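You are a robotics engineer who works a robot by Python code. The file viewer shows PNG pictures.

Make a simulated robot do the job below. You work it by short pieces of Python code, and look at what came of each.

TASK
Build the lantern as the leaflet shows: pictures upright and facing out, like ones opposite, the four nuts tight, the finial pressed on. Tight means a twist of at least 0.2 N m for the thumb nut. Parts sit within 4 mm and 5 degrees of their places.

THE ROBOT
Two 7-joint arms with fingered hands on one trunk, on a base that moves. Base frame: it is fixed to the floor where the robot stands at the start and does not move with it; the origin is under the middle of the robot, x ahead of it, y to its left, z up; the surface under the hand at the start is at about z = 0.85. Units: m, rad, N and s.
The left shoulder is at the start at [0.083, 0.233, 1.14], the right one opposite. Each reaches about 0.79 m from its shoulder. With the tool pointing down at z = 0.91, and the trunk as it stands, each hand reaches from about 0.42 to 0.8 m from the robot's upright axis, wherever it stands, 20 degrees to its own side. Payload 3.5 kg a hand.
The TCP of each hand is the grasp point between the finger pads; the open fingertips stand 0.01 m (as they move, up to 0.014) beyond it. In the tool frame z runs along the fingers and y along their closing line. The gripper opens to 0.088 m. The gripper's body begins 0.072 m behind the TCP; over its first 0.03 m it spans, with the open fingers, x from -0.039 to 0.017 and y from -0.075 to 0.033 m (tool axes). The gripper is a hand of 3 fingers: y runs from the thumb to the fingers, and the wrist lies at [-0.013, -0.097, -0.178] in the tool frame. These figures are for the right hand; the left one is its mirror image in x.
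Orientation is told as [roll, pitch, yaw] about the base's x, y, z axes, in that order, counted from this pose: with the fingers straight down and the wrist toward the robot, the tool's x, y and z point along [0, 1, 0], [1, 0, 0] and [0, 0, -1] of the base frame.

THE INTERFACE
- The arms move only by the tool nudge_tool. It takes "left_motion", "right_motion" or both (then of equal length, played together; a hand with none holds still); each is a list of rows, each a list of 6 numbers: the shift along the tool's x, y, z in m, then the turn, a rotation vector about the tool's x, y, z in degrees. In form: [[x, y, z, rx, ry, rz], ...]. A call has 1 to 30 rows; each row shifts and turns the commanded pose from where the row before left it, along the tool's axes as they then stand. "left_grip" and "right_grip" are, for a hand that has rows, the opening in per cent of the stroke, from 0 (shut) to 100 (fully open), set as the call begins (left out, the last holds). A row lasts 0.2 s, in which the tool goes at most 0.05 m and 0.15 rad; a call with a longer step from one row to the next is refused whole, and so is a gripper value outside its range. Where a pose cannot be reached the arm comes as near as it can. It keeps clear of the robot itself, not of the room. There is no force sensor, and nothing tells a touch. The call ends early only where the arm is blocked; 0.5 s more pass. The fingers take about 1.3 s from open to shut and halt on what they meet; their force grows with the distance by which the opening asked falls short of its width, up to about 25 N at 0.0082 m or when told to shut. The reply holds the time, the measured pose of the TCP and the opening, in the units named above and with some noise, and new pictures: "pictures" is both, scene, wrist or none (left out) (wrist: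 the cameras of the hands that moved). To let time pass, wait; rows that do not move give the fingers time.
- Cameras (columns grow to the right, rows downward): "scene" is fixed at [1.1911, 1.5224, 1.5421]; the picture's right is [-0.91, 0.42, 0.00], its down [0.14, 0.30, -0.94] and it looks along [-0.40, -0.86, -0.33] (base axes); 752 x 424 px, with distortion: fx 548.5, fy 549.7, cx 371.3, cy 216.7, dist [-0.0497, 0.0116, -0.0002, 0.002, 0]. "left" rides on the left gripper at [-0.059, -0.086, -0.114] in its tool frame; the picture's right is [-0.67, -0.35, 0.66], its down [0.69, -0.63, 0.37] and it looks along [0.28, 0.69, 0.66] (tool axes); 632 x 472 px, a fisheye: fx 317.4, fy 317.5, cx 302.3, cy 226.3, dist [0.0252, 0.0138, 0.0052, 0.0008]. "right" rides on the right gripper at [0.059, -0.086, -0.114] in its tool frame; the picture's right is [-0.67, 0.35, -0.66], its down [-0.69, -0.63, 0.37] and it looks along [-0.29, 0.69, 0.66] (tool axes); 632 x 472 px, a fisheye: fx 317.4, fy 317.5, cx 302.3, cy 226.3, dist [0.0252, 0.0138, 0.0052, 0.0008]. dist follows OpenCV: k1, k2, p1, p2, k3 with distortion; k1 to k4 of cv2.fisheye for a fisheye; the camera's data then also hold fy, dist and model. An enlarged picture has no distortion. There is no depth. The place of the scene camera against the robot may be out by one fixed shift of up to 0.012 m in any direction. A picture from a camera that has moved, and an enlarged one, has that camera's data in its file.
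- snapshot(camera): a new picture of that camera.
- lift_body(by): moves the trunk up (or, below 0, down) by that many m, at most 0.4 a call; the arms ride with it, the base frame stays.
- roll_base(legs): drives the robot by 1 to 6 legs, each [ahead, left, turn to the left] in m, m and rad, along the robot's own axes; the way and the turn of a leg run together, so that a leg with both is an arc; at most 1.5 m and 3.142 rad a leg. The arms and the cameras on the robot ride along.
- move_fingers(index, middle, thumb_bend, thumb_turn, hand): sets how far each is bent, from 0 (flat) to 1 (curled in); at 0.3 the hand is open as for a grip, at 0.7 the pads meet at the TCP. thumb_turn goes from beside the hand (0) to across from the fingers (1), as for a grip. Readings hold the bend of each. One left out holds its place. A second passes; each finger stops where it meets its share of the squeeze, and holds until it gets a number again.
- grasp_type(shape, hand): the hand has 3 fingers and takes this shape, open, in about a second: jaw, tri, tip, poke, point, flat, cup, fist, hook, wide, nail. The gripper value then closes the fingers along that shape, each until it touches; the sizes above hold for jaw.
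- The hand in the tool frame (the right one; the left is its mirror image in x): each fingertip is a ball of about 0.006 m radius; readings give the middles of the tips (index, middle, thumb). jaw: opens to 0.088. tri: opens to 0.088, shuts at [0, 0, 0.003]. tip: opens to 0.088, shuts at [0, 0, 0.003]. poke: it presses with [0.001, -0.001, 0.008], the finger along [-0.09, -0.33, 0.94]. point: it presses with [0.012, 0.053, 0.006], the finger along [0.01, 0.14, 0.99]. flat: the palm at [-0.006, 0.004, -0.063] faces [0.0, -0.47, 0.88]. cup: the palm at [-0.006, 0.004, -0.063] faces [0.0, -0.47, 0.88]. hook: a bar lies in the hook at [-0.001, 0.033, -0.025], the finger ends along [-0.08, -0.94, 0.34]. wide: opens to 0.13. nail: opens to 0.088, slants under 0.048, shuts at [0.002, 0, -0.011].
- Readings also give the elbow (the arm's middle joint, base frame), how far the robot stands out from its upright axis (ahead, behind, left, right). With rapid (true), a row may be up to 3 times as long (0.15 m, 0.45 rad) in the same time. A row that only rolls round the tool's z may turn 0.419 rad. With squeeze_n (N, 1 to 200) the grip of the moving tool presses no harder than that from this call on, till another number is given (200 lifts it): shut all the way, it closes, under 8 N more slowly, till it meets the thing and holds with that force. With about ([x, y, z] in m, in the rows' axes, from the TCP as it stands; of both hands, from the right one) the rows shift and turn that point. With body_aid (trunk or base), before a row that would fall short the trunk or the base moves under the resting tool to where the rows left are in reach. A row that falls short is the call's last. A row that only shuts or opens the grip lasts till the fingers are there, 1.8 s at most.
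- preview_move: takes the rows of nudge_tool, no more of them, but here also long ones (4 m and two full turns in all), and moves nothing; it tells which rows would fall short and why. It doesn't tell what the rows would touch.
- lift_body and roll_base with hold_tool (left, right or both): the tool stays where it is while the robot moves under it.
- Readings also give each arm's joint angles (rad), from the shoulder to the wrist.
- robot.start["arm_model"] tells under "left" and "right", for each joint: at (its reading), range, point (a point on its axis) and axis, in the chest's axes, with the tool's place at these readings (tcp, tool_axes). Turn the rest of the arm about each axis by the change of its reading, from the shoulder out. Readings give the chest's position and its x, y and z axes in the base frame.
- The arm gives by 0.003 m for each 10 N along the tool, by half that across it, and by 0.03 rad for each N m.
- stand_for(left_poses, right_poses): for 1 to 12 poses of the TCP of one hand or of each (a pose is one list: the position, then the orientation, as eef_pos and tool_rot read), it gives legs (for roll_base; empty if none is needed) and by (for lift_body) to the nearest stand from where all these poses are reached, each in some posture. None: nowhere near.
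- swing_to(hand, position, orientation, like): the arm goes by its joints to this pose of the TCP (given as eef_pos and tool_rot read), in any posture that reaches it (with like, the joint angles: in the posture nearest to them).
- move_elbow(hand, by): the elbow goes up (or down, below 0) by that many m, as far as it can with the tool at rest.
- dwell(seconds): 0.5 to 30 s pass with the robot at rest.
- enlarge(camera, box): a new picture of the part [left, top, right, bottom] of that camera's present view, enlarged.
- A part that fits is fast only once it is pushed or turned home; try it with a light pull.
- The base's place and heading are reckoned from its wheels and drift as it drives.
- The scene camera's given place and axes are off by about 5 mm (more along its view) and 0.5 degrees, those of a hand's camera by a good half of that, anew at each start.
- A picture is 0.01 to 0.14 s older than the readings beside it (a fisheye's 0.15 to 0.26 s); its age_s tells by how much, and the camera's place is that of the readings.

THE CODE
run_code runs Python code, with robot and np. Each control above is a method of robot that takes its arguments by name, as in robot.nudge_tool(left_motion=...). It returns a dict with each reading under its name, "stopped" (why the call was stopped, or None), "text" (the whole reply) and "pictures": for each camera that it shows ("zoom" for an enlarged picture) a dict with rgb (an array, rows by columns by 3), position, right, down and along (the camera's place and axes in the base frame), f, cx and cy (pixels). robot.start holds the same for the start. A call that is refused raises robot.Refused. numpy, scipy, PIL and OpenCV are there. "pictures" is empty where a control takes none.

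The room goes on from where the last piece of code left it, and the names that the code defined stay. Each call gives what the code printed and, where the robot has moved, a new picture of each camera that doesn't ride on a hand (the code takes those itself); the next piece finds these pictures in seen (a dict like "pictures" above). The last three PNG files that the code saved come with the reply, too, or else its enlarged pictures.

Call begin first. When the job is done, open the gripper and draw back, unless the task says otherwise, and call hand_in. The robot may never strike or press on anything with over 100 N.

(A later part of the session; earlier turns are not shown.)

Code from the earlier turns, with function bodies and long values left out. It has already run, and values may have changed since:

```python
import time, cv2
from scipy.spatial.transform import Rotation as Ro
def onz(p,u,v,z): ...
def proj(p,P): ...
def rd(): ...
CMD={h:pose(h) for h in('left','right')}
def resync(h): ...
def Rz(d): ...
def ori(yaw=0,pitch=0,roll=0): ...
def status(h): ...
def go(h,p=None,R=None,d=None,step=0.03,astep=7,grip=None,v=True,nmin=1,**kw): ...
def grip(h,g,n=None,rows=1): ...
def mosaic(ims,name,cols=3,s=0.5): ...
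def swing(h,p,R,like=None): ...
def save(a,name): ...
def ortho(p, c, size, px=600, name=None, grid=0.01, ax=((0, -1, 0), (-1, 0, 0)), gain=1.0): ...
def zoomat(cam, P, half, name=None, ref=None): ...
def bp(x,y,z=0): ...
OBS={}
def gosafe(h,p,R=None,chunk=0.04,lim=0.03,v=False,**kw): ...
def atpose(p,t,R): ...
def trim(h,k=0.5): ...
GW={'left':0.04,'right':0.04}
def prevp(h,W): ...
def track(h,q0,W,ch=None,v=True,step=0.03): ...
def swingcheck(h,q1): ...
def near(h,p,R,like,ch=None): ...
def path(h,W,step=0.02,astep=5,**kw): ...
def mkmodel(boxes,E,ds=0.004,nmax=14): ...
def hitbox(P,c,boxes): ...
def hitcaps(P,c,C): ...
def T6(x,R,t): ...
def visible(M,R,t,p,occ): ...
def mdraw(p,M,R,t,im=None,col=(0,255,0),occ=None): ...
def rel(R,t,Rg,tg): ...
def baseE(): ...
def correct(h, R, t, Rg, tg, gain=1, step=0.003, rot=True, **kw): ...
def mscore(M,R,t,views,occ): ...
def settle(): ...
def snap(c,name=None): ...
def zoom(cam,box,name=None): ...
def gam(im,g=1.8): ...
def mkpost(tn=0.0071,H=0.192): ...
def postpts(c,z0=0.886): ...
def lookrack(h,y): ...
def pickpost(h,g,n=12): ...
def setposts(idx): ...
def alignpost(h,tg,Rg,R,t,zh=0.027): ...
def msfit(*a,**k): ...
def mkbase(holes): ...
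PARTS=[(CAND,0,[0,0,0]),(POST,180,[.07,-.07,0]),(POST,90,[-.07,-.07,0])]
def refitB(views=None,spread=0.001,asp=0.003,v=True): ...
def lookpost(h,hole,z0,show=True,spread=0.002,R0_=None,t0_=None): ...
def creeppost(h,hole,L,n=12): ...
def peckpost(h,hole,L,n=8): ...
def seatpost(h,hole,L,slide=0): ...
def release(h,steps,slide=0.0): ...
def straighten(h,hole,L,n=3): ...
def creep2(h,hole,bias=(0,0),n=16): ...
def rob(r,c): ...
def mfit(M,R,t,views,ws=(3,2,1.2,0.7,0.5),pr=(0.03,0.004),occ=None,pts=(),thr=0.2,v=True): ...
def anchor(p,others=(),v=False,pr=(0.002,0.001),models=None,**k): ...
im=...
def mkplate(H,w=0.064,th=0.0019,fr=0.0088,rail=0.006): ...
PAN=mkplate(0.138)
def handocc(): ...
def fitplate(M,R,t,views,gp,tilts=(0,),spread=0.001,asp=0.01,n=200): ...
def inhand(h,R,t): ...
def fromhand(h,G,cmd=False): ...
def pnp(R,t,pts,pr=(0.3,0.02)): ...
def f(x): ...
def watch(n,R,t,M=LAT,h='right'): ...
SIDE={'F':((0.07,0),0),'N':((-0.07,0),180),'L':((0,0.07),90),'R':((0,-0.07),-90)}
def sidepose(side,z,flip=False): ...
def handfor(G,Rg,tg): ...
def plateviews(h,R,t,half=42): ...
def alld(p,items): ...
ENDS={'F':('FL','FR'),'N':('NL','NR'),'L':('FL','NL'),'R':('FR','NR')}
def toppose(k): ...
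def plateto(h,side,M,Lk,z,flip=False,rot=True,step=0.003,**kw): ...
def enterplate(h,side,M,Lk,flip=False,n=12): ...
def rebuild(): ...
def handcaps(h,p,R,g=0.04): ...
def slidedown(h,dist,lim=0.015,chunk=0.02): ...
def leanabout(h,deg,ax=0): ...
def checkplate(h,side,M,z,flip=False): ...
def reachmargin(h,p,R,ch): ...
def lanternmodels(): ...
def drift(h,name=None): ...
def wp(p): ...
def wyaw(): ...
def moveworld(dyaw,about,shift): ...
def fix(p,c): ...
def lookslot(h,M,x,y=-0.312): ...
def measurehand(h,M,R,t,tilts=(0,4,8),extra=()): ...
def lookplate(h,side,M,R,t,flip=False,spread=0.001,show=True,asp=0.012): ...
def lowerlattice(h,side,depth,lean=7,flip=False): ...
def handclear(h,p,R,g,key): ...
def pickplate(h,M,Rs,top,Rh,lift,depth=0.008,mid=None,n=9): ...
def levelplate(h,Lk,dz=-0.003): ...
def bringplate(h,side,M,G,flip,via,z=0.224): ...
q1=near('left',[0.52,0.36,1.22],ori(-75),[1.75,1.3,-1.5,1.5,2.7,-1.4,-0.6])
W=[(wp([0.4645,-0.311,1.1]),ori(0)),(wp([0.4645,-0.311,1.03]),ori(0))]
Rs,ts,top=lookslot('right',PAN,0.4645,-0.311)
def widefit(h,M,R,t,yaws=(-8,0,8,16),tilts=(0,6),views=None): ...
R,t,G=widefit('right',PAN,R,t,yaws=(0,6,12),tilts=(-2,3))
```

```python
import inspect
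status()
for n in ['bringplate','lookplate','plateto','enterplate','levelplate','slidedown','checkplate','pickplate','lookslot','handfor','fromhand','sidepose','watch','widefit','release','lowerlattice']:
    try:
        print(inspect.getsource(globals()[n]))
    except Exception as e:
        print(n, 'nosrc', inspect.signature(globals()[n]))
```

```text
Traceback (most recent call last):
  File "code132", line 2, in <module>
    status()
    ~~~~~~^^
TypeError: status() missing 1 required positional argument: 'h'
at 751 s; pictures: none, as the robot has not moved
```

```python
import inspect
status('right'); status('left')
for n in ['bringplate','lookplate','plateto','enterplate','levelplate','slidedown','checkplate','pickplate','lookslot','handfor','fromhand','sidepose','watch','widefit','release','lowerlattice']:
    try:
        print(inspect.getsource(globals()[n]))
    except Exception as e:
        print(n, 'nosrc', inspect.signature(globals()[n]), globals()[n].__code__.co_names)
```

```text
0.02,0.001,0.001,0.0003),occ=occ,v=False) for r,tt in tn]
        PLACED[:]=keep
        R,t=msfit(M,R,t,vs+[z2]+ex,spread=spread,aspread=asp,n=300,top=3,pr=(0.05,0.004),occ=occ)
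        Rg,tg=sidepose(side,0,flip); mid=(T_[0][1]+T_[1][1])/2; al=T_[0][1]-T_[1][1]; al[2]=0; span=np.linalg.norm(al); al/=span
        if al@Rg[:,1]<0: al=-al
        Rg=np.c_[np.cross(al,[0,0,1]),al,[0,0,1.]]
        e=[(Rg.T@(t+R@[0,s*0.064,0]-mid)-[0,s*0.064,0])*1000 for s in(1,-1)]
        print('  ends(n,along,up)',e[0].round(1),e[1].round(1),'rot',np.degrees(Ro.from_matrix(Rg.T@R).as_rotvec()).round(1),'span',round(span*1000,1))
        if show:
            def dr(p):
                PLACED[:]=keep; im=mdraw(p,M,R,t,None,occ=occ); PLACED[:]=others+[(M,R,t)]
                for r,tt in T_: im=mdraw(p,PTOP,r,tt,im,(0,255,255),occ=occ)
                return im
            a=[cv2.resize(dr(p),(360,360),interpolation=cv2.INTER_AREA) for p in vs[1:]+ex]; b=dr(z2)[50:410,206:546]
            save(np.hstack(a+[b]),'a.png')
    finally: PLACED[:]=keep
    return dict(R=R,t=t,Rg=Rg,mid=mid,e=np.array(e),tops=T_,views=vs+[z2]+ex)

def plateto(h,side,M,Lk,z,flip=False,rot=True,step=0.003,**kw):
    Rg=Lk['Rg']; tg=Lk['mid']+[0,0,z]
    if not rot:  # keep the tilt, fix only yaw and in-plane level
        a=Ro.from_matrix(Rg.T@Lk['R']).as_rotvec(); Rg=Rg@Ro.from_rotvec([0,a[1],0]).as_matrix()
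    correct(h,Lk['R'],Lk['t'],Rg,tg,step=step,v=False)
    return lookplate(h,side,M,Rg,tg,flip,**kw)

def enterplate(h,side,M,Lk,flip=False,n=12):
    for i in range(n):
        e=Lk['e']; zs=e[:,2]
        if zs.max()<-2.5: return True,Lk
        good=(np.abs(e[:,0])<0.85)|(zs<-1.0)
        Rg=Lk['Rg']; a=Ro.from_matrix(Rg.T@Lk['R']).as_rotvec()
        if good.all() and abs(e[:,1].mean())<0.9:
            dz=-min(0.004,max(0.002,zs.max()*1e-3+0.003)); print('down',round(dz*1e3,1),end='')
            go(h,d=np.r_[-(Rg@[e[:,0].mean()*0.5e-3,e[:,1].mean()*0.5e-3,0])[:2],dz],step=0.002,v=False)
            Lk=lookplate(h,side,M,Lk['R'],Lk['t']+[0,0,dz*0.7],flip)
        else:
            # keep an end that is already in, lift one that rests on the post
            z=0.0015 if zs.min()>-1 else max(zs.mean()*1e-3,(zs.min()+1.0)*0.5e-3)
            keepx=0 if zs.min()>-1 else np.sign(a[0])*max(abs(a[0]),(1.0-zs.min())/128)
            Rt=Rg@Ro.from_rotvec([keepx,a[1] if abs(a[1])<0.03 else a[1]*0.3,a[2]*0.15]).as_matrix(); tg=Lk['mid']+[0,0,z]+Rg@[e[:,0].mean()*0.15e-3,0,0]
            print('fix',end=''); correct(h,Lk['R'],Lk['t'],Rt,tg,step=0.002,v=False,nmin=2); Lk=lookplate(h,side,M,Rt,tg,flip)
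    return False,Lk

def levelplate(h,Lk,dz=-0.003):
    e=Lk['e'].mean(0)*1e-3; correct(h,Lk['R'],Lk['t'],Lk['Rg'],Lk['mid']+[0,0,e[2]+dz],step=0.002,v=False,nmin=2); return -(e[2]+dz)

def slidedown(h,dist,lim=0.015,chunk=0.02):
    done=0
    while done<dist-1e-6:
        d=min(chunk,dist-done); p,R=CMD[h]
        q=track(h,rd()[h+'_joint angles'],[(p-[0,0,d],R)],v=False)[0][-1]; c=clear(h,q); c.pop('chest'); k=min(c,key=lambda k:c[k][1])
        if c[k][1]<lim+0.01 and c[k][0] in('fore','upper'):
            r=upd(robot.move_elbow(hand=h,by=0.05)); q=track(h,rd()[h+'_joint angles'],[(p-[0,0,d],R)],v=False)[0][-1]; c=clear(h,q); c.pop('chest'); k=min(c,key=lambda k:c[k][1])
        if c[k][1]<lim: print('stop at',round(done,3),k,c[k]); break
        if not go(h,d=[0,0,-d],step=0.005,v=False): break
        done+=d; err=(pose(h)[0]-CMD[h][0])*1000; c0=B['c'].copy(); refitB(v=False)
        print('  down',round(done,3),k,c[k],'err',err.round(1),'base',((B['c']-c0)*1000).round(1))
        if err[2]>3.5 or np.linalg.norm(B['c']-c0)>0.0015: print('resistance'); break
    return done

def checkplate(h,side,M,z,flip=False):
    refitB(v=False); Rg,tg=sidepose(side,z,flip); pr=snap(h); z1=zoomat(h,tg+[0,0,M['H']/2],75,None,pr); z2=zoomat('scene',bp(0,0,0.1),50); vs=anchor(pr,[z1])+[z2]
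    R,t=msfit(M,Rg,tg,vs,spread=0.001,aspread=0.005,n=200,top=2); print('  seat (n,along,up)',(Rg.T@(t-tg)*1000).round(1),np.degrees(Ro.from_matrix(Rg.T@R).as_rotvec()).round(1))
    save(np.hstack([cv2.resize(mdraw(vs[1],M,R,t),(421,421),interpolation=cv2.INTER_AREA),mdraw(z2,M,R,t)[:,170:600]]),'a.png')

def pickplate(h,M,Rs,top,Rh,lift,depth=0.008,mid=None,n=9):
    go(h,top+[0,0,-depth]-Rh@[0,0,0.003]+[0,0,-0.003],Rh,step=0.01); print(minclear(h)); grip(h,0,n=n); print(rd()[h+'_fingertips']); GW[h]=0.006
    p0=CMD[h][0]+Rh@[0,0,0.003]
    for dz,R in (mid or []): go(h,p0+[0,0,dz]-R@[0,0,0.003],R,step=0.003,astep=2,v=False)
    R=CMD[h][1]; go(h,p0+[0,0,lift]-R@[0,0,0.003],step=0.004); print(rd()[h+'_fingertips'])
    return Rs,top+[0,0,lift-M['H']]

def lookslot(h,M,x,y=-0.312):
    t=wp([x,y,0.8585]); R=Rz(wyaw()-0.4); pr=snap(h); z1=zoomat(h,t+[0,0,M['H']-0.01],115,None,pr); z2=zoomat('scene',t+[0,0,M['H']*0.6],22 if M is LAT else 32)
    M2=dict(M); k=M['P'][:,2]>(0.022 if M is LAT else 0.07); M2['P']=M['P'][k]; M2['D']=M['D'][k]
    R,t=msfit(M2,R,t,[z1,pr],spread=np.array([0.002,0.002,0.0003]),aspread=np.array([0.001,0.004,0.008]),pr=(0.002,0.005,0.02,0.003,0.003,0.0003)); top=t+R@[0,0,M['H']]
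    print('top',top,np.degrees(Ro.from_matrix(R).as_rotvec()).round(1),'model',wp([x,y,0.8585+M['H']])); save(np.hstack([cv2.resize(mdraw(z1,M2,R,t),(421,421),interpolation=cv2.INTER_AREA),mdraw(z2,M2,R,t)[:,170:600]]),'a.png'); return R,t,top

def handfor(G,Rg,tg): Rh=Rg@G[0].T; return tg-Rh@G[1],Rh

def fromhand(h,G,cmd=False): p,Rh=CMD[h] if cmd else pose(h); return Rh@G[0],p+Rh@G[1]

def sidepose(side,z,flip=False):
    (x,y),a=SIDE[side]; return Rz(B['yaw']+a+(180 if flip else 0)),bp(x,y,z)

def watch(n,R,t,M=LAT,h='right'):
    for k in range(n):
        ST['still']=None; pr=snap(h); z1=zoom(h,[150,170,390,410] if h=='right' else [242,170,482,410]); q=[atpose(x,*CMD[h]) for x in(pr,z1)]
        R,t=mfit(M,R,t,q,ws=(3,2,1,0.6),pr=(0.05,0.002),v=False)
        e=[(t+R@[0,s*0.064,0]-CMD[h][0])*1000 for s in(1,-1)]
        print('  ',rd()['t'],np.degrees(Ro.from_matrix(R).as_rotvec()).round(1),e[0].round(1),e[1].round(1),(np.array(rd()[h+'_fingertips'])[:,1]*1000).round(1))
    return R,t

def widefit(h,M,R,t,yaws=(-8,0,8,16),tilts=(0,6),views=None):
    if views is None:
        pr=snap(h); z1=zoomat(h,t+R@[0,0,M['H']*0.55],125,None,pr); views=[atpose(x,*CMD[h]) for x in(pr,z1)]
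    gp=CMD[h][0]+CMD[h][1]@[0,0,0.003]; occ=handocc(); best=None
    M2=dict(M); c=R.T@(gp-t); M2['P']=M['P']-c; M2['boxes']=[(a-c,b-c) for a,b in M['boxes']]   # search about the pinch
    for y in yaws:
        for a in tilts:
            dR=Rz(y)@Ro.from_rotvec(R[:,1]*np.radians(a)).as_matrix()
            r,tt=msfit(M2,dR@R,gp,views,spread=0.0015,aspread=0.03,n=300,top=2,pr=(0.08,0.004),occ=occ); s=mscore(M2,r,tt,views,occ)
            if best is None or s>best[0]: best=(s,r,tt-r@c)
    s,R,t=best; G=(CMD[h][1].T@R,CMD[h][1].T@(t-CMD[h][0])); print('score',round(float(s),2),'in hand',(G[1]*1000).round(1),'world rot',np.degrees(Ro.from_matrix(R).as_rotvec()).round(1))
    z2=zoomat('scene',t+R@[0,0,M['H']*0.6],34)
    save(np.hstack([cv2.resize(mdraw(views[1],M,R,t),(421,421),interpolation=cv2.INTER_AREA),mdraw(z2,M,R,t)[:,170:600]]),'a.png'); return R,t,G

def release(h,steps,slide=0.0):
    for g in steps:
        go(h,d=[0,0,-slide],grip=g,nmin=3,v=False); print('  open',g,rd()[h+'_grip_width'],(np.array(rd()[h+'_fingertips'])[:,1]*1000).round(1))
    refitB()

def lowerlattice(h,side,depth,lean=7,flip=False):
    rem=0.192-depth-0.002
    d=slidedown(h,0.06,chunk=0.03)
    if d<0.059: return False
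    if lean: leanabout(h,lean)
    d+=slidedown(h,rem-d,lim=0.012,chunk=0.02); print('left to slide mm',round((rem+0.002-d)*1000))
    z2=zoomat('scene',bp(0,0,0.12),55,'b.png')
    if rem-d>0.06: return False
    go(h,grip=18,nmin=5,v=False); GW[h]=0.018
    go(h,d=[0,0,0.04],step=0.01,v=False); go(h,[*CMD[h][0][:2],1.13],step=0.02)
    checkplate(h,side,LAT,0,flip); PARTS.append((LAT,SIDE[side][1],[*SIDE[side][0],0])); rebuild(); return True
at 751 s; pictures: none, as the robot has not moved
```

```python
status('right'); status('left')
print(OBS.keys()); print(OBS['panels']); print(SIDE); print(PARTS and [(p[1],p[2]) for p in PARTS])
```

```text
dict_keys(['leaf', 'panels', 'chest', 'posts', 'lant'])
[[ 0.3398 -0.3727  0.9   ]
 [ 0.3398 -0.3727  0.908 ]
 [ 0.3398 -0.3727  0.916 ]
 ...
 [ 0.4653 -0.2437  0.98  ]
 [ 0.4653 -0.2437  0.988 ]
 [ 0.4653 -0.2437  0.996 ]]
{'F': ((0.07, 0), 0), 'N': ((-0.07, 0), 180), 'L': ((0, 0.07), 90), 'R': ((0, -0.07), -90)}
[(0, [0, 0, 0]), (180, [0.07, -0.07, 0]), (90, [-0.07, -0.07, 0]), (0, [-0.07, 0.07, 0]), (-90, [0.07, 0.07, 0]), (0, [0.07, 0, 0]), (90, [0, 0.07, 0]), (180, [-0.07, 0, 0]), (-90, [0, -0.07, 0])]
at 751 s; pictures: none, as the robot has not moved
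```

```python
h='right'
P=OBS['panels']; OBS['panels']=P[P[:,0]<0.45]
p0,R0=CMD[h]
via=[(p0+[0.005,0,0.05],R0),(p0+[0.02,0.0,0.16],R0),(np.array([0.55,-0.2,1.255]),None),(np.array([0.62,-0.05,1.258]),None)]
Lk=bringplate(h,'F',PAN,G,False,via)
print(status(h))
```

```text
13 rows: every row is in reach | right 
   [1.518, 1.761, -1.6, 2.049, 1.464, -0.88, 1.087] ('panels', ('thumb', 0.073)) 0.0
   [1.798, 1.758, -1.566, 1.92, 1.857, -1.176, 0.953] ('chest', ('upper', 0.161)) 0.0
   [2.004, 1.333, -1.548, 1.705, 1.883, -1.564, 1.546] ('chest', ('upper', 0.141)) 0.0
   [2.049, 0.813, -1.571, 1.267, 1.904, -1.597, 1.642] ('chest', ('upper', 0.102)) 0.0
   [2.056, 0.483, -1.541, 0.881, 1.915, -1.623, 1.592] ('chest', ('upper', 0.075)) 0.0
   [2.028, 0.497, -1.553, 0.939, 1.88, -1.593, 1.628] ('chest', ('upper', 0.078)) 0.0
right pos [0.6455 0.0373 1.2373] rpy [  0.2  -3.5 -14.8] err_mm [0.5 0.5 0.8] aerr [-0.6 -1.8 -0.7] w 0.0
score 1.42 in hand [ -0.3 -11.8 126.7] world rot [  1.5   0.1 -10.7]
  ends(n,along,up) [-4.6  5.9 35.6] [-3.9  5.9 32.5] rot [1.4 0.8 0.3] span 140.1
  ends(n,along,up) [ 0.1 -0.2 20.5] [ 0.5 -0.2 20.2] rot [0.1 0.3 0.2] span 140.2
right pos [0.6469 0.0344 1.2229] rpy [ -1.1  -4.2 -14.6] err_mm [-0.3  0.6 -1.1] aerr [-0.2 -0.6  0.1] w 0.0
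at 764 s; pictures: scene, a.png
```

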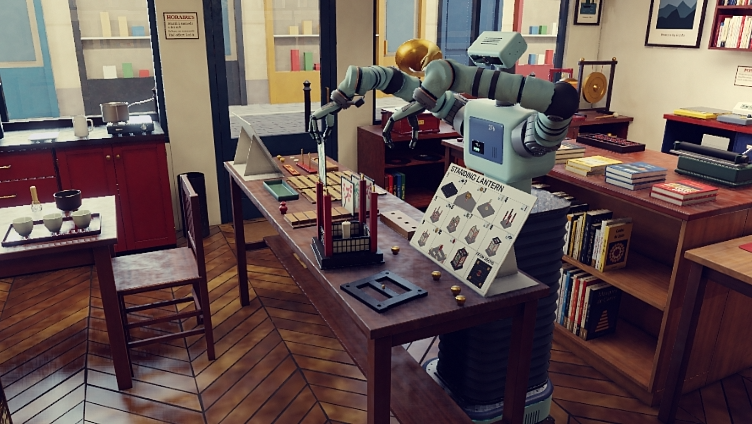

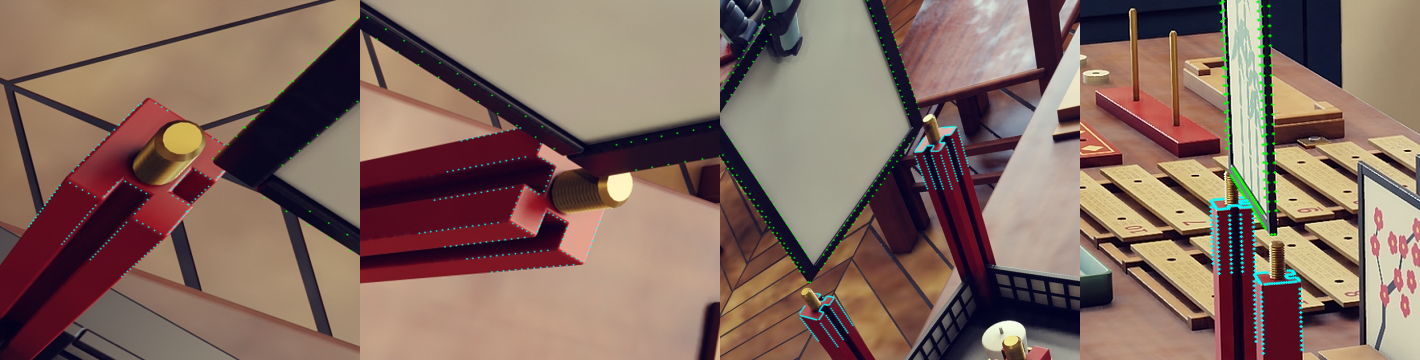

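```python
Lk=plateto(h,'F',PAN,Lk,0.004)
ok,Lk=enterplate(h,'F',PAN,Lk); print(ok,status(h))
```

```text
ends(n,along,up) [-0.4  0.2  4.3] [-1.1  0.2  4.4] rot [-0.  -0.1 -0.3] span 140.1
fix  ends(n,along,up) [-0.2  0.4  1.3] [0.4 0.4 1.4] rot [-0.  -0.   0.3] span 140.1
down -4.0  ends(n,along,up) [ 0.6 -0.3 -3.6] [-0.3 -0.3 -2.4] rot [-0.5 -0.1 -0.4] span 139.6
down -2.0  ends(n,along,up) [ 1.  -0.4 -5.5] [-0.1 -0.4 -4.1] rot [-0.6 -0.1 -0.5] span 140.4
True right pos [0.6456 0.0357 1.1977] rpy [ -1.4  -4.6 -14.7] err_mm [-1.1  1.6 -1.2] aerr [-0.4 -0.6  0. ] w 0.0
at 770 s; pictures: scene, a.png
```

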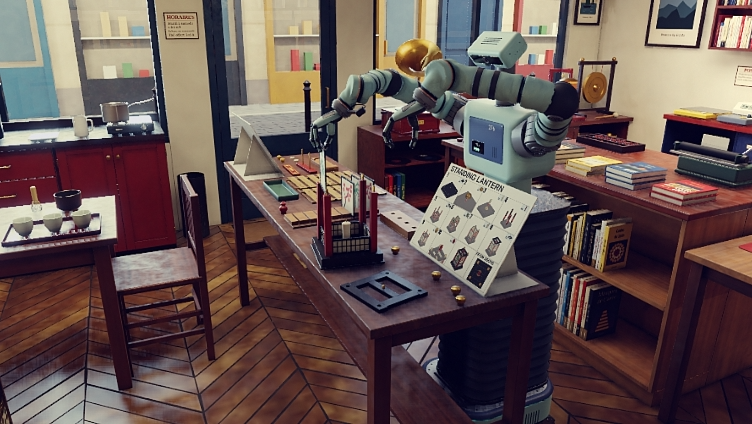

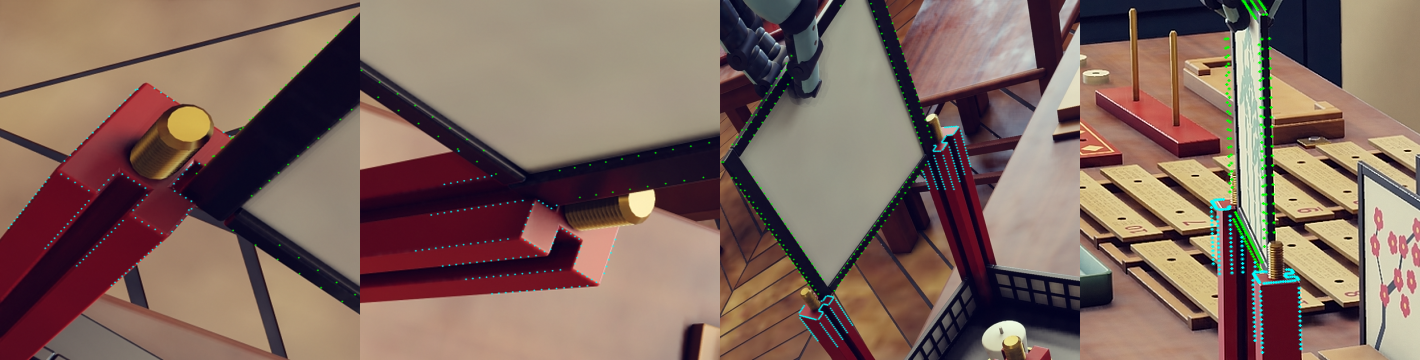

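```python
def endviews(h,side,name='a.png',half=34):
    o='left' if h=='right' else 'right'
    pr=snap(h); po=snap(o); ims=[]
    tn=[toppose(k) for k in ENDS[side]]
    for r,tt in tn:
        c=tt+(bp(*SIDE[side][0],0.192)-tt)*0.15
        ims+= [zoomat(h,c,half,None,pr)['rgb'], zoomat(o,c,22,None,po)['rgb'], zoomat('scene',c,12)['rgb']]
    ims=[cv2.resize(gam(i[:, (i.shape[1]-i.shape[0])//2:(i.shape[1]+i.shape[0])//2] if i.shape[1]>i.shape[0] else i),(420,420),interpolation=cv2.INTER_AREA) for i in ims]
    save(np.vstack([np.hstack(ims[:3]),np.hstack(ims[3:])]),name)
endviews(h,'F')
```

```text
at 770 s; pictures: a.png
```

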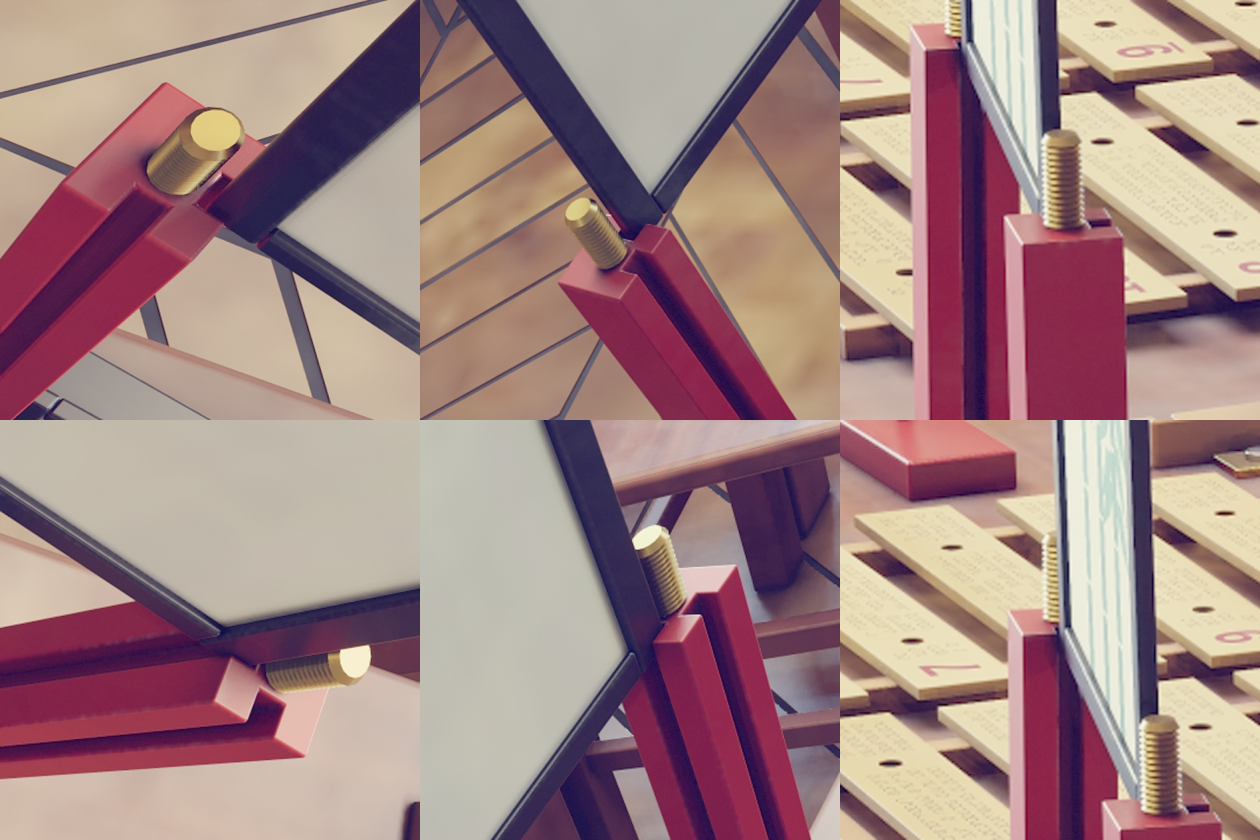

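```python
Lk=lookplate(h,'F',PAN,Lk['R'],Lk['t'],False)
depth=levelplate(h,Lk); print(depth)
d=slidedown(h,0.06,chunk=0.02); print(status(h))
Lk2=None
z2=zoomat('scene',bp(0,0,0.16),55,'b.png')
```

```text
ends(n,along,up) [ 1.2 -0.4 -5.5] [-0.3 -0.4 -4. ] rot [-0.7 -0.2 -0.7] span 140.4
0.007730397930203134
  down 0.02 lant ('f2', 0.092) err [-0.9  2.8 -0.9] base [0.  0.1 0. ]
  down 0.04 lant ('f2', 0.077) err [-1.7  1.5 -1.7] base [-0.  -0.1  0. ]
  down 0.06 lant ('f2', 0.065) err [-0.2 -0.3 -1.3] base [0.1 0.1 0. ]
right pos [0.6463 0.0327 1.1346] rpy [ -0.8  -4.8 -14.1] err_mm [-0.2 -0.3 -1.3] aerr [-0.6 -1.  -0.1] w 0.0
at 776 s; pictures: scene, a.png, b.png
```

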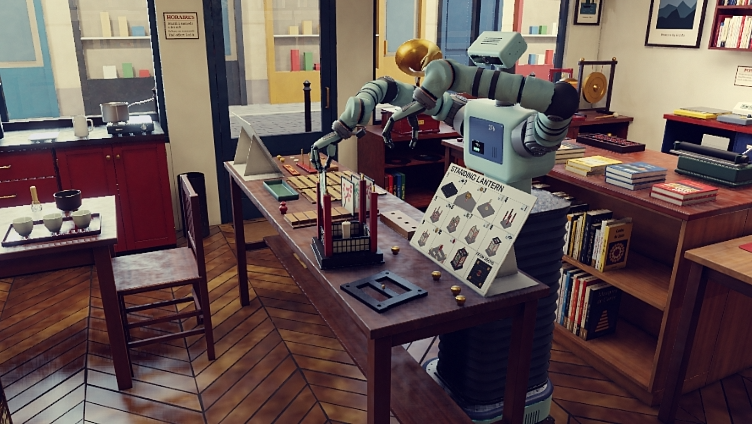

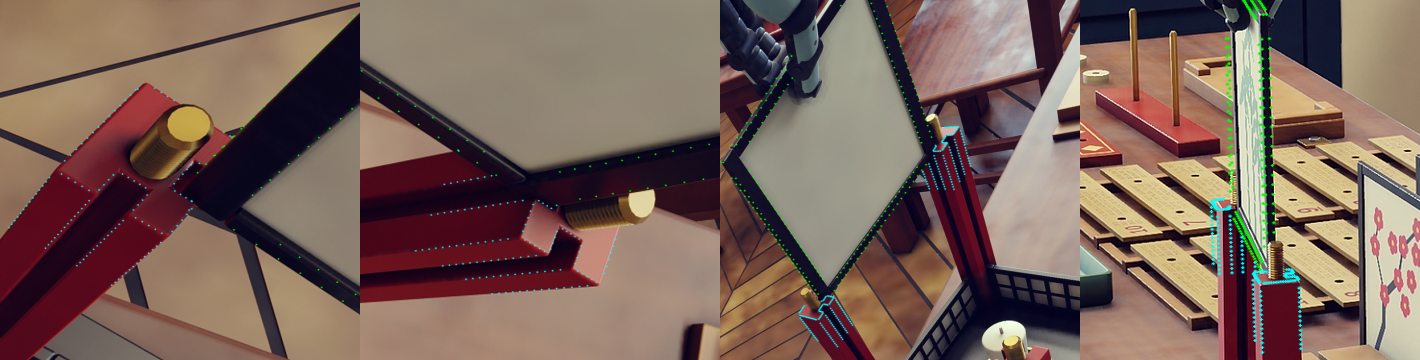

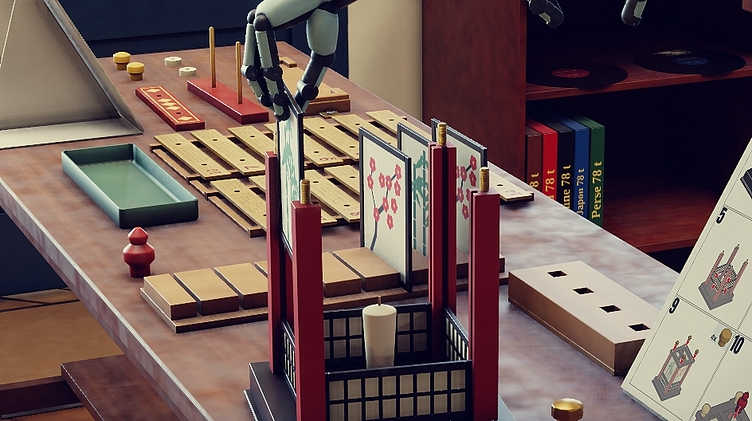

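```python
def lowerpanel(h,side,rem,flip=False,name='b.png'):
    d=slidedown(h,rem-0.002,lim=0.012,chunk=0.02); left=rem-d; print('left to slide mm',round(left*1000))
    if left>0.01: zoomat('scene',bp(0,0,0.14),55,name); return False
    go(h,grip=8,nmin=3,v=False); go(h,grip=18,nmin=4,v=False); GW[h]=0.018
    go(h,d=[0,0,0.03],step=0.01,v=False); go(h,[*CMD[h][0][:2],1.15],step=0.02)
    checkplate(h,side,PAN,0.05,flip); PARTS.append((PAN,SIDE[side][1]+(180 if flip else 0),[*SIDE[side][0],0.05])); rebuild(); zoomat('scene',bp(0,0,0.12),55,name); return True
print(lowerpanel(h,'F',0.142-depth-d))
```

```text
down 0.02 lant ('f2', 0.053) err [-2.4  1.2 -1.8] base [-0.  0.  0.]
  down 0.04 lant ('f2', 0.044) err [-2.6 -0.1 -2.6] base [ 0. -0.  0.]
  down 0.06 lant ('f2', 0.04) err [-2.5 -0.5 -0.6] base [-0. -0.  0.]
  down 0.072 lant ('f2', 0.039) err [-3.   0.2 -0.8] base [-0.  0.  0.]
left to slide mm 2
right pos [0.646  0.0338 1.1473] rpy [ -0.7  -4.8 -14.2] err_mm [-0.5  0.8 -2.7] aerr [-0.4 -1.  -0.1] w 0.0148
  seat (n,along,up) [0.8 0.3 1.3] [-0.1 -0.4  0.2]
True
at 788 s; pictures: scene, a.png, b.png
```

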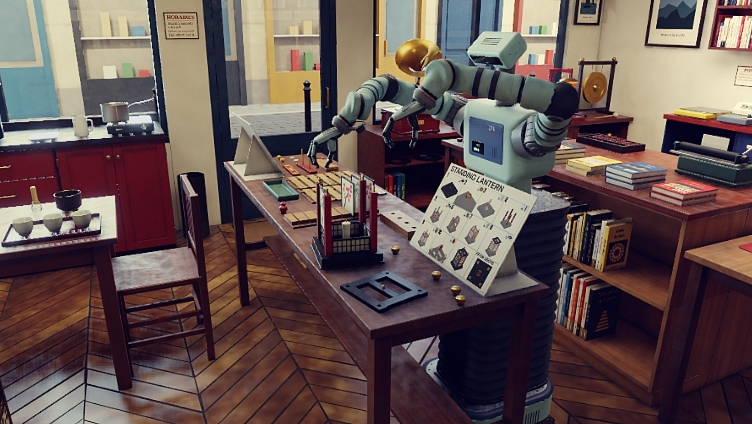

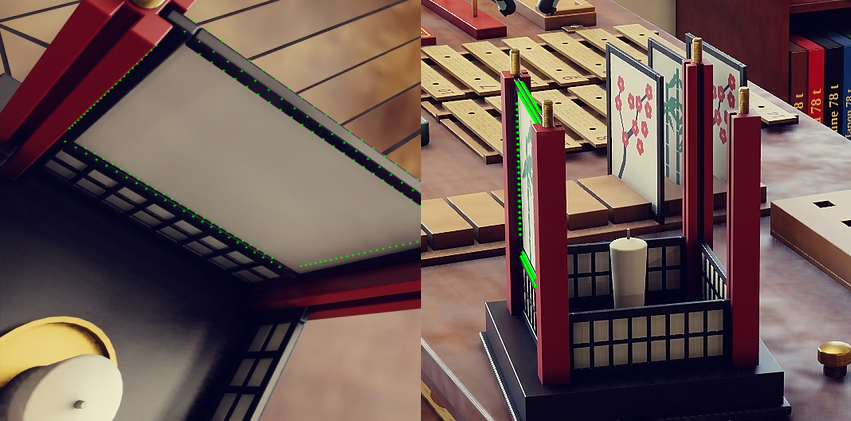

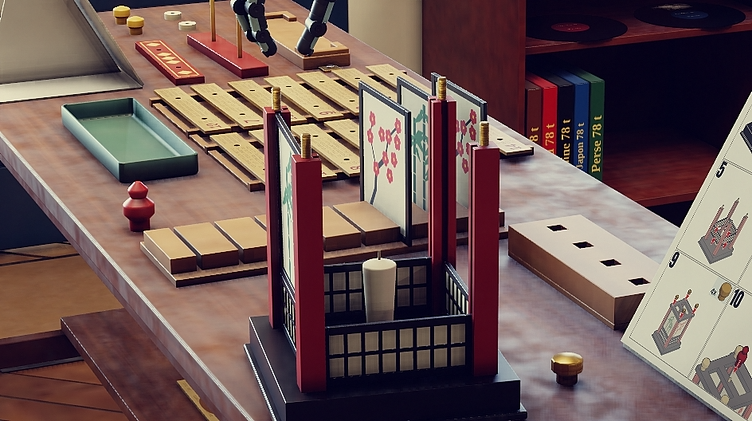

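```python
h='right'
path(h,[([0.62,0.0,1.22],ori(-10)),([0.45,-0.30,1.24],ori(0))])
qB=near(h,[0.42,-0.3,1.24],ori(150),[1.9,1.38,-1.7,1.45,-1.32,2.18,0.59])
swingcheck(h,qB)
top=wp([0.381,-0.311,0.9965])
Rg,tg=sidepose('N',0.224,False); print(tg, np.degrees(Ro.from_matrix(Rg).as_rotvec()))
W=[(top+[0,0,0.1],ori(180)),(top+[0,0,-0.011],ori(180)),(top+[0,0,0.16],ori(180)),([0.42,-0.28,1.2],ori(230)),([0.45,-0.22,1.24],ori(290)),([0.48,-0.1,1.26],ori(330)),(tg+[0,0,0.147],ori(349)),(tg+[0,0,-0.05],ori(349))]
track(h,qB,W)
```

```text
[2.018, 0.702, -1.581, 1.227, 1.901, -1.527, 1.613] ('chest', ('upper', 0.096)) 0.0148
   [1.901, 1.808, -1.463, 1.934, 2.059, -1.424, 0.988] ('chest', ('upper', 0.162)) 0.0148
right pos [ 0.4519 -0.3013  1.2419] rpy [ 0.3 -0.6 -0.2] err_mm [ 1.9 -1.3  1.9] aerr [ 0.3 -0.6 -0.2] w 0.0148
near [ 2.3   1.14 -2.51  1.07 -1.59  2.8  -0.66] 0.002 [ 0.23 -0.32  1.43]
swing (0.123, 'chest', 'upper') tcp box [ 0.42 -0.3   1.21] [ 0.62 -0.17  1.37]
[0.5061 0.0625 1.1097] [  0.       0.     168.7527]
    [ 2.08  1.27 -2.32  1.52 -1.57  2.22 -0.49] elb [ 0.23 -0.36  1.38] err 0.0 lim 0.14 (0.09, 'panels', 'thumb')
    [ 1.79  1.2  -2.22  1.5  -1.47  1.91 -0.32] elb [ 0.26 -0.36  1.33] err 0.0 lim 0.14 (0.007, 'panels', 'thumb')
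    [ 2.25  1.26 -2.4   1.48 -1.64  2.42 -0.66] elb [ 0.22 -0.35  1.41] err 0.0 lim 0.14 (0.007, 'panels', 'thumb')
    [ 2.43  1.06 -2.45  1.57 -1.86  2.32 -1.27] elb [ 0.22 -0.29  1.46] err 0.0 lim 0.11 (0.007, 'panels', 'thumb')
    [ 2.59  1.13 -2.3   1.86 -2.    1.92 -1.7 ] elb [ 0.19 -0.3   1.48] err 0.0 lim 0.11 (0.007, 'panels', 'thumb')
    [ 2.53  1.05 -2.05  1.86 -1.93  1.6  -1.96] elb [ 0.2  -0.27  1.48] err 0.0 lim 0.11 (0.007, 'panels', 'thumb')
    [ 2.42  0.68 -1.86  1.56 -1.84  1.47 -2.07] elb [ 0.25 -0.17  1.47] err 0.0 lim 0.11 (0.007, 'panels', 'thumb')
    [ 2.13  0.54 -1.98  1.75 -2.19  1.26 -1.53] elb [ 0.32 -0.15  1.39] err 0.0 lim 0.11 (0.007, 'panels', 'thumb')
at 794 s; pictures: scene
```

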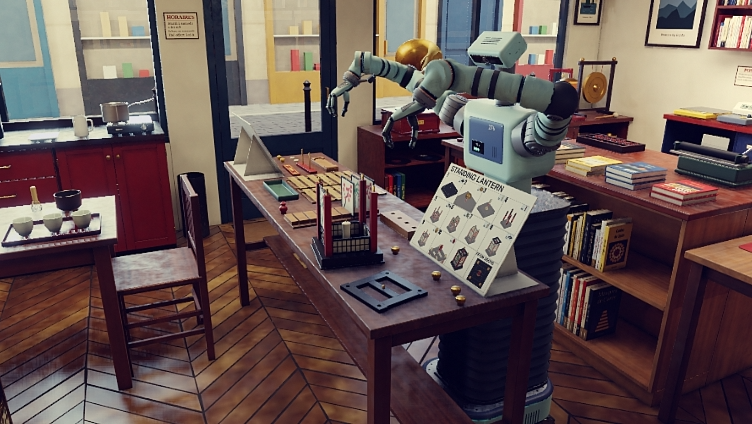

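```python
qB=near(h,[0.42,-0.3,1.22],ori(130),[1.9,1.38,-1.7,1.45,-1.32,2.18,0.59]); swingcheck(h,qB)
swing(h,[0.42,-0.3,1.22],ori(130),qB)
path(h,[([0.40,-0.305,1.14],ori(180)),(top+[0,0,0.05],ori(180))])
print(rd()['right_fingertips'])
Rs,ts,top=lookslot(h,PAN,0.381,-0.311)
```

```text
near [ 1.97  1.39 -1.85  1.18 -1.58  2.58  0.09] 0.0 [ 0.21 -0.38  1.37]
swing (0.143, 'chest', 'upper') tcp box [ 0.42 -0.31  1.22] [ 0.6  -0.19  1.42]
right pos [ 0.4203 -0.3011  1.2202] rpy [  0.2   0.  129.9] err_mm [ 0.3 -1.1  0.2] aerr [-0.1  0.2 -0.1] w 0.0149 [1.979, 1.417, -1.824, 1.246, -1.559, 2.513, 0.169] [0.2048, -0.3841, 1.3686]
   [2.025, 1.309, -2.07, 1.471, -1.857, 2.531, -0.627] ('panels', ('f2', 0.132)) 0.0149
   [1.745, 1.342, -1.934, 1.574, -1.765, 2.22, -0.363] ('panels', ('thumb', 0.038)) 0.0149
right pos [ 0.3862 -0.3138  1.0456] rpy [  1.2  -0.9 179.7] err_mm [ 4.4 -5.1 -0.9] aerr [-1.2  0.9 -0.3] w 0.0149
[[0.0064, 0.0144, 0.0045], [-0.0065, 0.0142, 0.0033], [-0.0004, -0.0152, 0.0028]]
top [ 0.3787 -0.3074  0.9963] [ 0.  -0.1 -0.3] model [ 0.3818 -0.3087  0.9965]
at 802 s; pictures: scene, a.png
```

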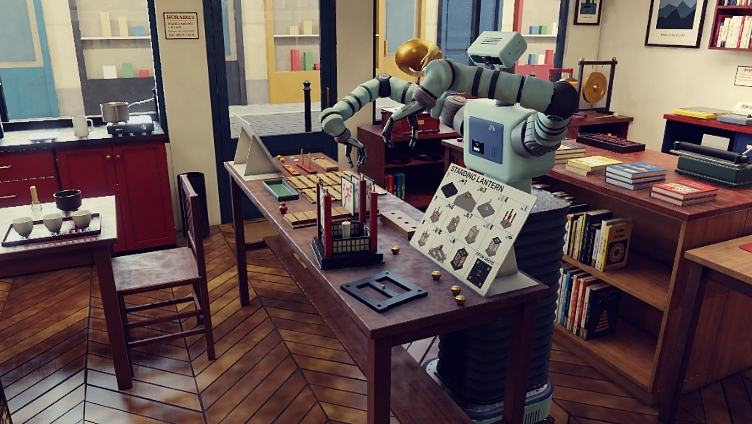

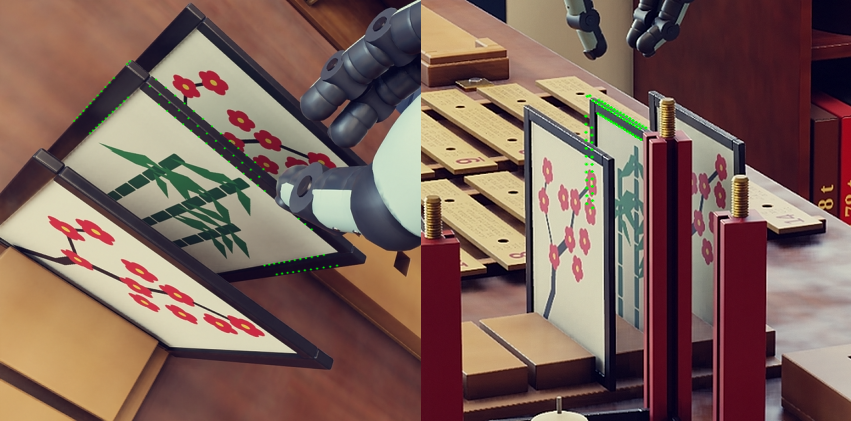

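```python
resync(h); print(status(h))
go(h,[0.380,-0.308,1.035],ori(180),step=0.005); trim(h,0.7); go(h,[0.380,-0.308,1.035],ori(180),nmin=2)
Rs,ts,top=lookslot(h,PAN,0.381,-0.311)
pr=snap(h); zoomat(h,top+[0,0,-0.01],110,'b.png',pr)
```

```text
right pos [ 0.385  -0.3132  1.0462] rpy [  1.2  -0.8 179.7] err_mm [0. 0. 0.] aerr [0. 0. 0.] w 0.0149
right pos [ 0.3814 -0.3094  1.0344] rpy [   0.3    0.  -179.7] err_mm [ 1.4 -1.4 -0.6] aerr [-0.3 -0.   0.3] w 0.0149
right pos [ 0.3801 -0.3069  1.034 ] rpy [   0.3    0.1 -179.7] err_mm [ 0.1  1.1 -1. ] aerr [-0.3 -0.1  0.3] w 0.0149
top [ 0.3782 -0.3069  0.9967] [ 0.   0.2 -0.3] model [ 0.3818 -0.3087  0.9965]
at 804 s; pictures: scene, a.png, b.png
```

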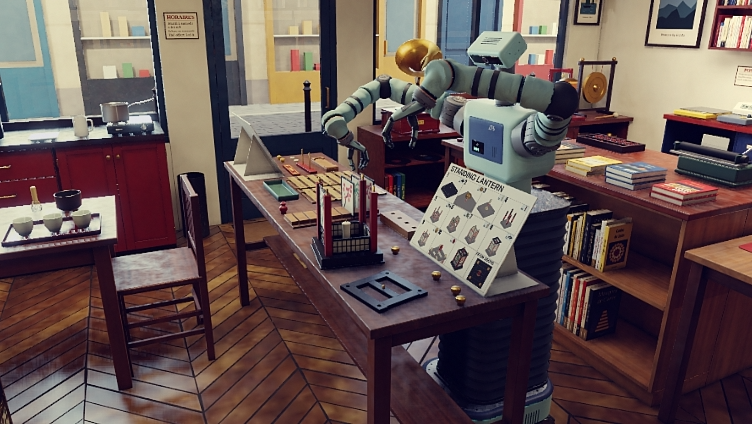

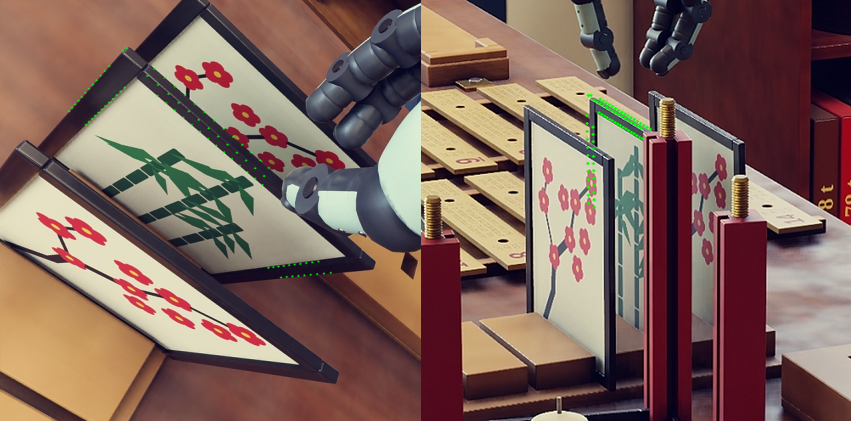

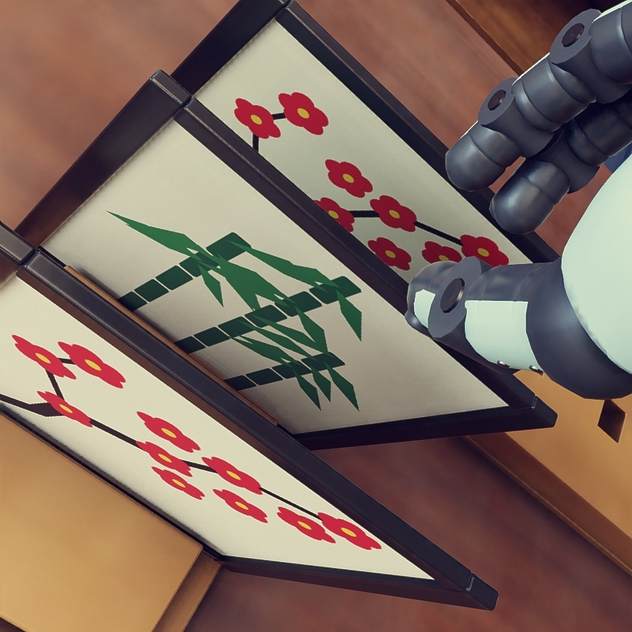

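```python
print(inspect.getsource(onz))
pr=snap(h); zz=zoomat(h,top+[0,0,-0.01],110,None,pr)
for uv in [(159,69),(149,79),(557,414),(553,426),(0,222),(498,594),(494,608)]:
    print(uv,onz(zz,uv,0.9965))
im=mdraw(zz,PAN,Rs,ts); save(im,'a.png')
```

```text
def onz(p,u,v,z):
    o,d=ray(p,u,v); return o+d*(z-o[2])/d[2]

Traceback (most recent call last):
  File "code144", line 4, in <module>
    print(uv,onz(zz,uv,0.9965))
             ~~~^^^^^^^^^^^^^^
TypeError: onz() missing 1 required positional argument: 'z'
at 804 s; pictures: 1973_zoom.png
```

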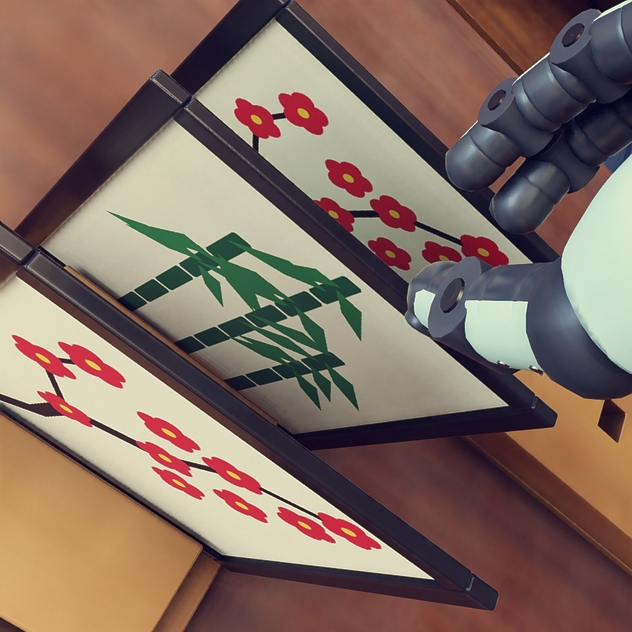

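```python
for uv in [(159,69),(149,79),(557,414),(553,426),(498,594),(494,608)]:
    print(uv,onz(zz,*uv,0.9965))
im=mdraw(zz,PAN,Rs,ts); save(im,'a.png')
```

```text
(159, 69) [ 0.3763 -0.3708  0.9965]
(149, 79) [ 0.3795 -0.3706  0.9965]
(557, 414) [ 0.3769 -0.2423  0.9965]
(553, 426) [ 0.3802 -0.2424  0.9965]
(498, 594) [ 0.4193 -0.2426  0.9965]
(494, 608) [ 0.422  -0.2424  0.9965]
at 804 s; pictures: a.png
```

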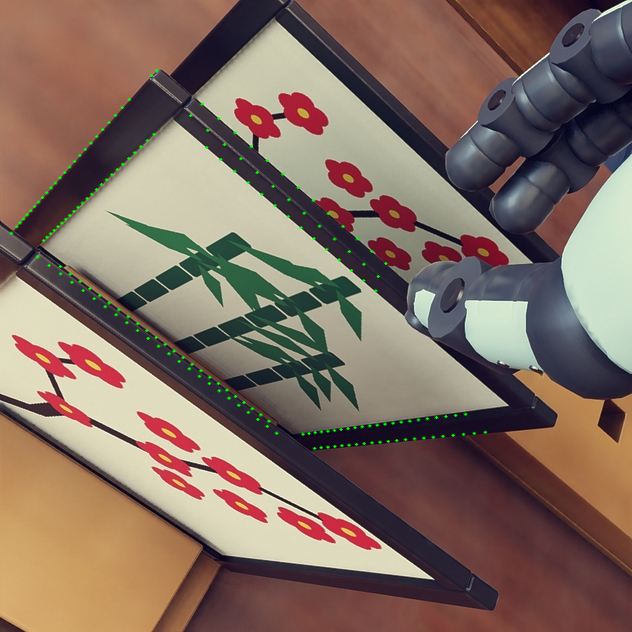

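```python
Rh=ori(179.7,-3)
go(h,top+[0,0,0.012],Rh,step=0.008); trim(h,0.5); go(h,top+[0,0,0.010],Rh,nmin=2)
z2=zoomat('scene',top,20,'b.png')
R,t=pickplate(h,PAN,Rs,top,Rh,0.035,depth=0.0105)
R,t,G=widefit(h,PAN,R,t,yaws=(-4,0,4),tilts=(0,))
```

```text
right pos [ 0.3797 -0.3064  1.008 ] rpy [  0.1  -2.8 179.7] err_mm [ 1.5  0.5 -0.7] aerr [-0.1 -0.2 -0. ] w 0.0149
right pos [ 0.3783 -0.3069  1.0075] rpy [  0.   -3.4 179.7] err_mm [0.1 0.  0.8] aerr [0.  0.4 0. ] w 0.0149
right pos [ 0.3801 -0.3053  0.9871] rpy [  0.   -3.3 179.6] err_mm [1.7 1.6 0.9] aerr [ 0.   0.3 -0.1] w 0.0149
('panels', ('thumb', -0.0))
right pos [ 0.3801 -0.3054  0.9873] rpy [  0.   -3.3 179.6] err_mm [1.7 1.5 1.1] aerr [ 0.   0.3 -0.1] w 0.0 [0.67, 0.71, 0.69, 1.0]
[[0.0071, 0.0034, 0.0038], [-0.008, 0.0051, 0.0022], [0.0007, -0.0081, 0.0028]]
right pos [ 0.3785 -0.3076  1.0215] rpy [  0.   -3.3 179.6] err_mm [ 0.1 -0.7  0.3] aerr [ 0.   0.3 -0.1] w 0.0
[[0.0064, 0.0014, 0.0027], [-0.0076, 0.0052, 0.0035], [-0.0017, -0.0078, 0.0023]]
score 1.19 in hand [  0.5  -5.  125.3] world rot [0.8 1.5 8.9]
at 811 s; pictures: scene, b.png, a.png
```

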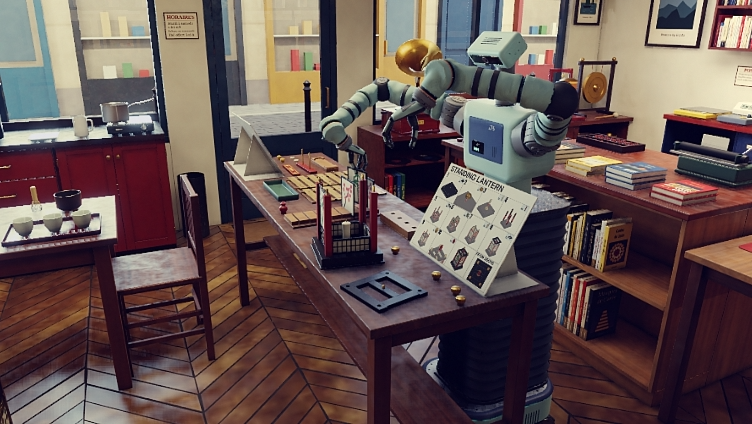

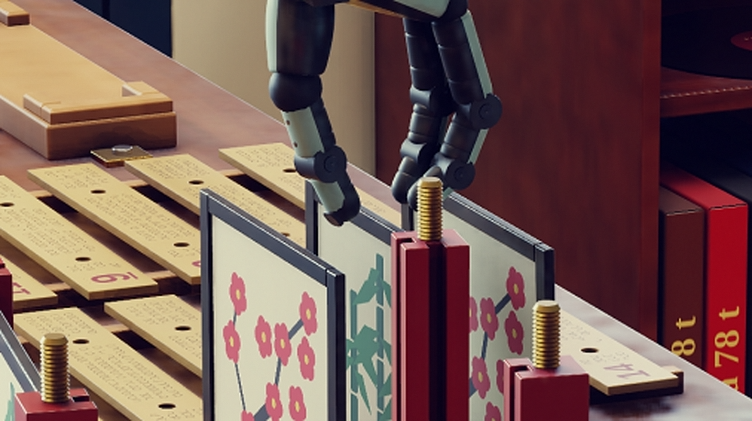

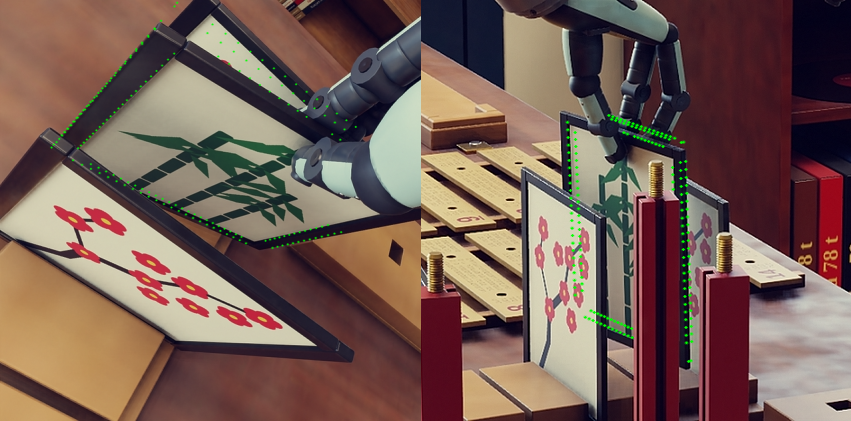

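```python
P=OBS['panels']; OBS['panels']=P[np.abs(P[:,0]-0.381)>0.01]
R0_,t0_=Rs,top+[0,0,0.035-PAN['H']]
R,t,G=widefit(h,PAN,R0_,t0_,yaws=(6,12,18),tilts=(-4,0,4))
print(rd()[h+'_fingertips'])
```

```text
score 1.27 in hand [  0.5  -3.6 127.1] world rot [ 1.   4.6 10.3]
[[0.0066, 0.0012, 0.0034], [-0.0076, 0.0052, 0.0035], [-0.0017, -0.0078, 0.0023]]
at 811 s; pictures: a.png
```

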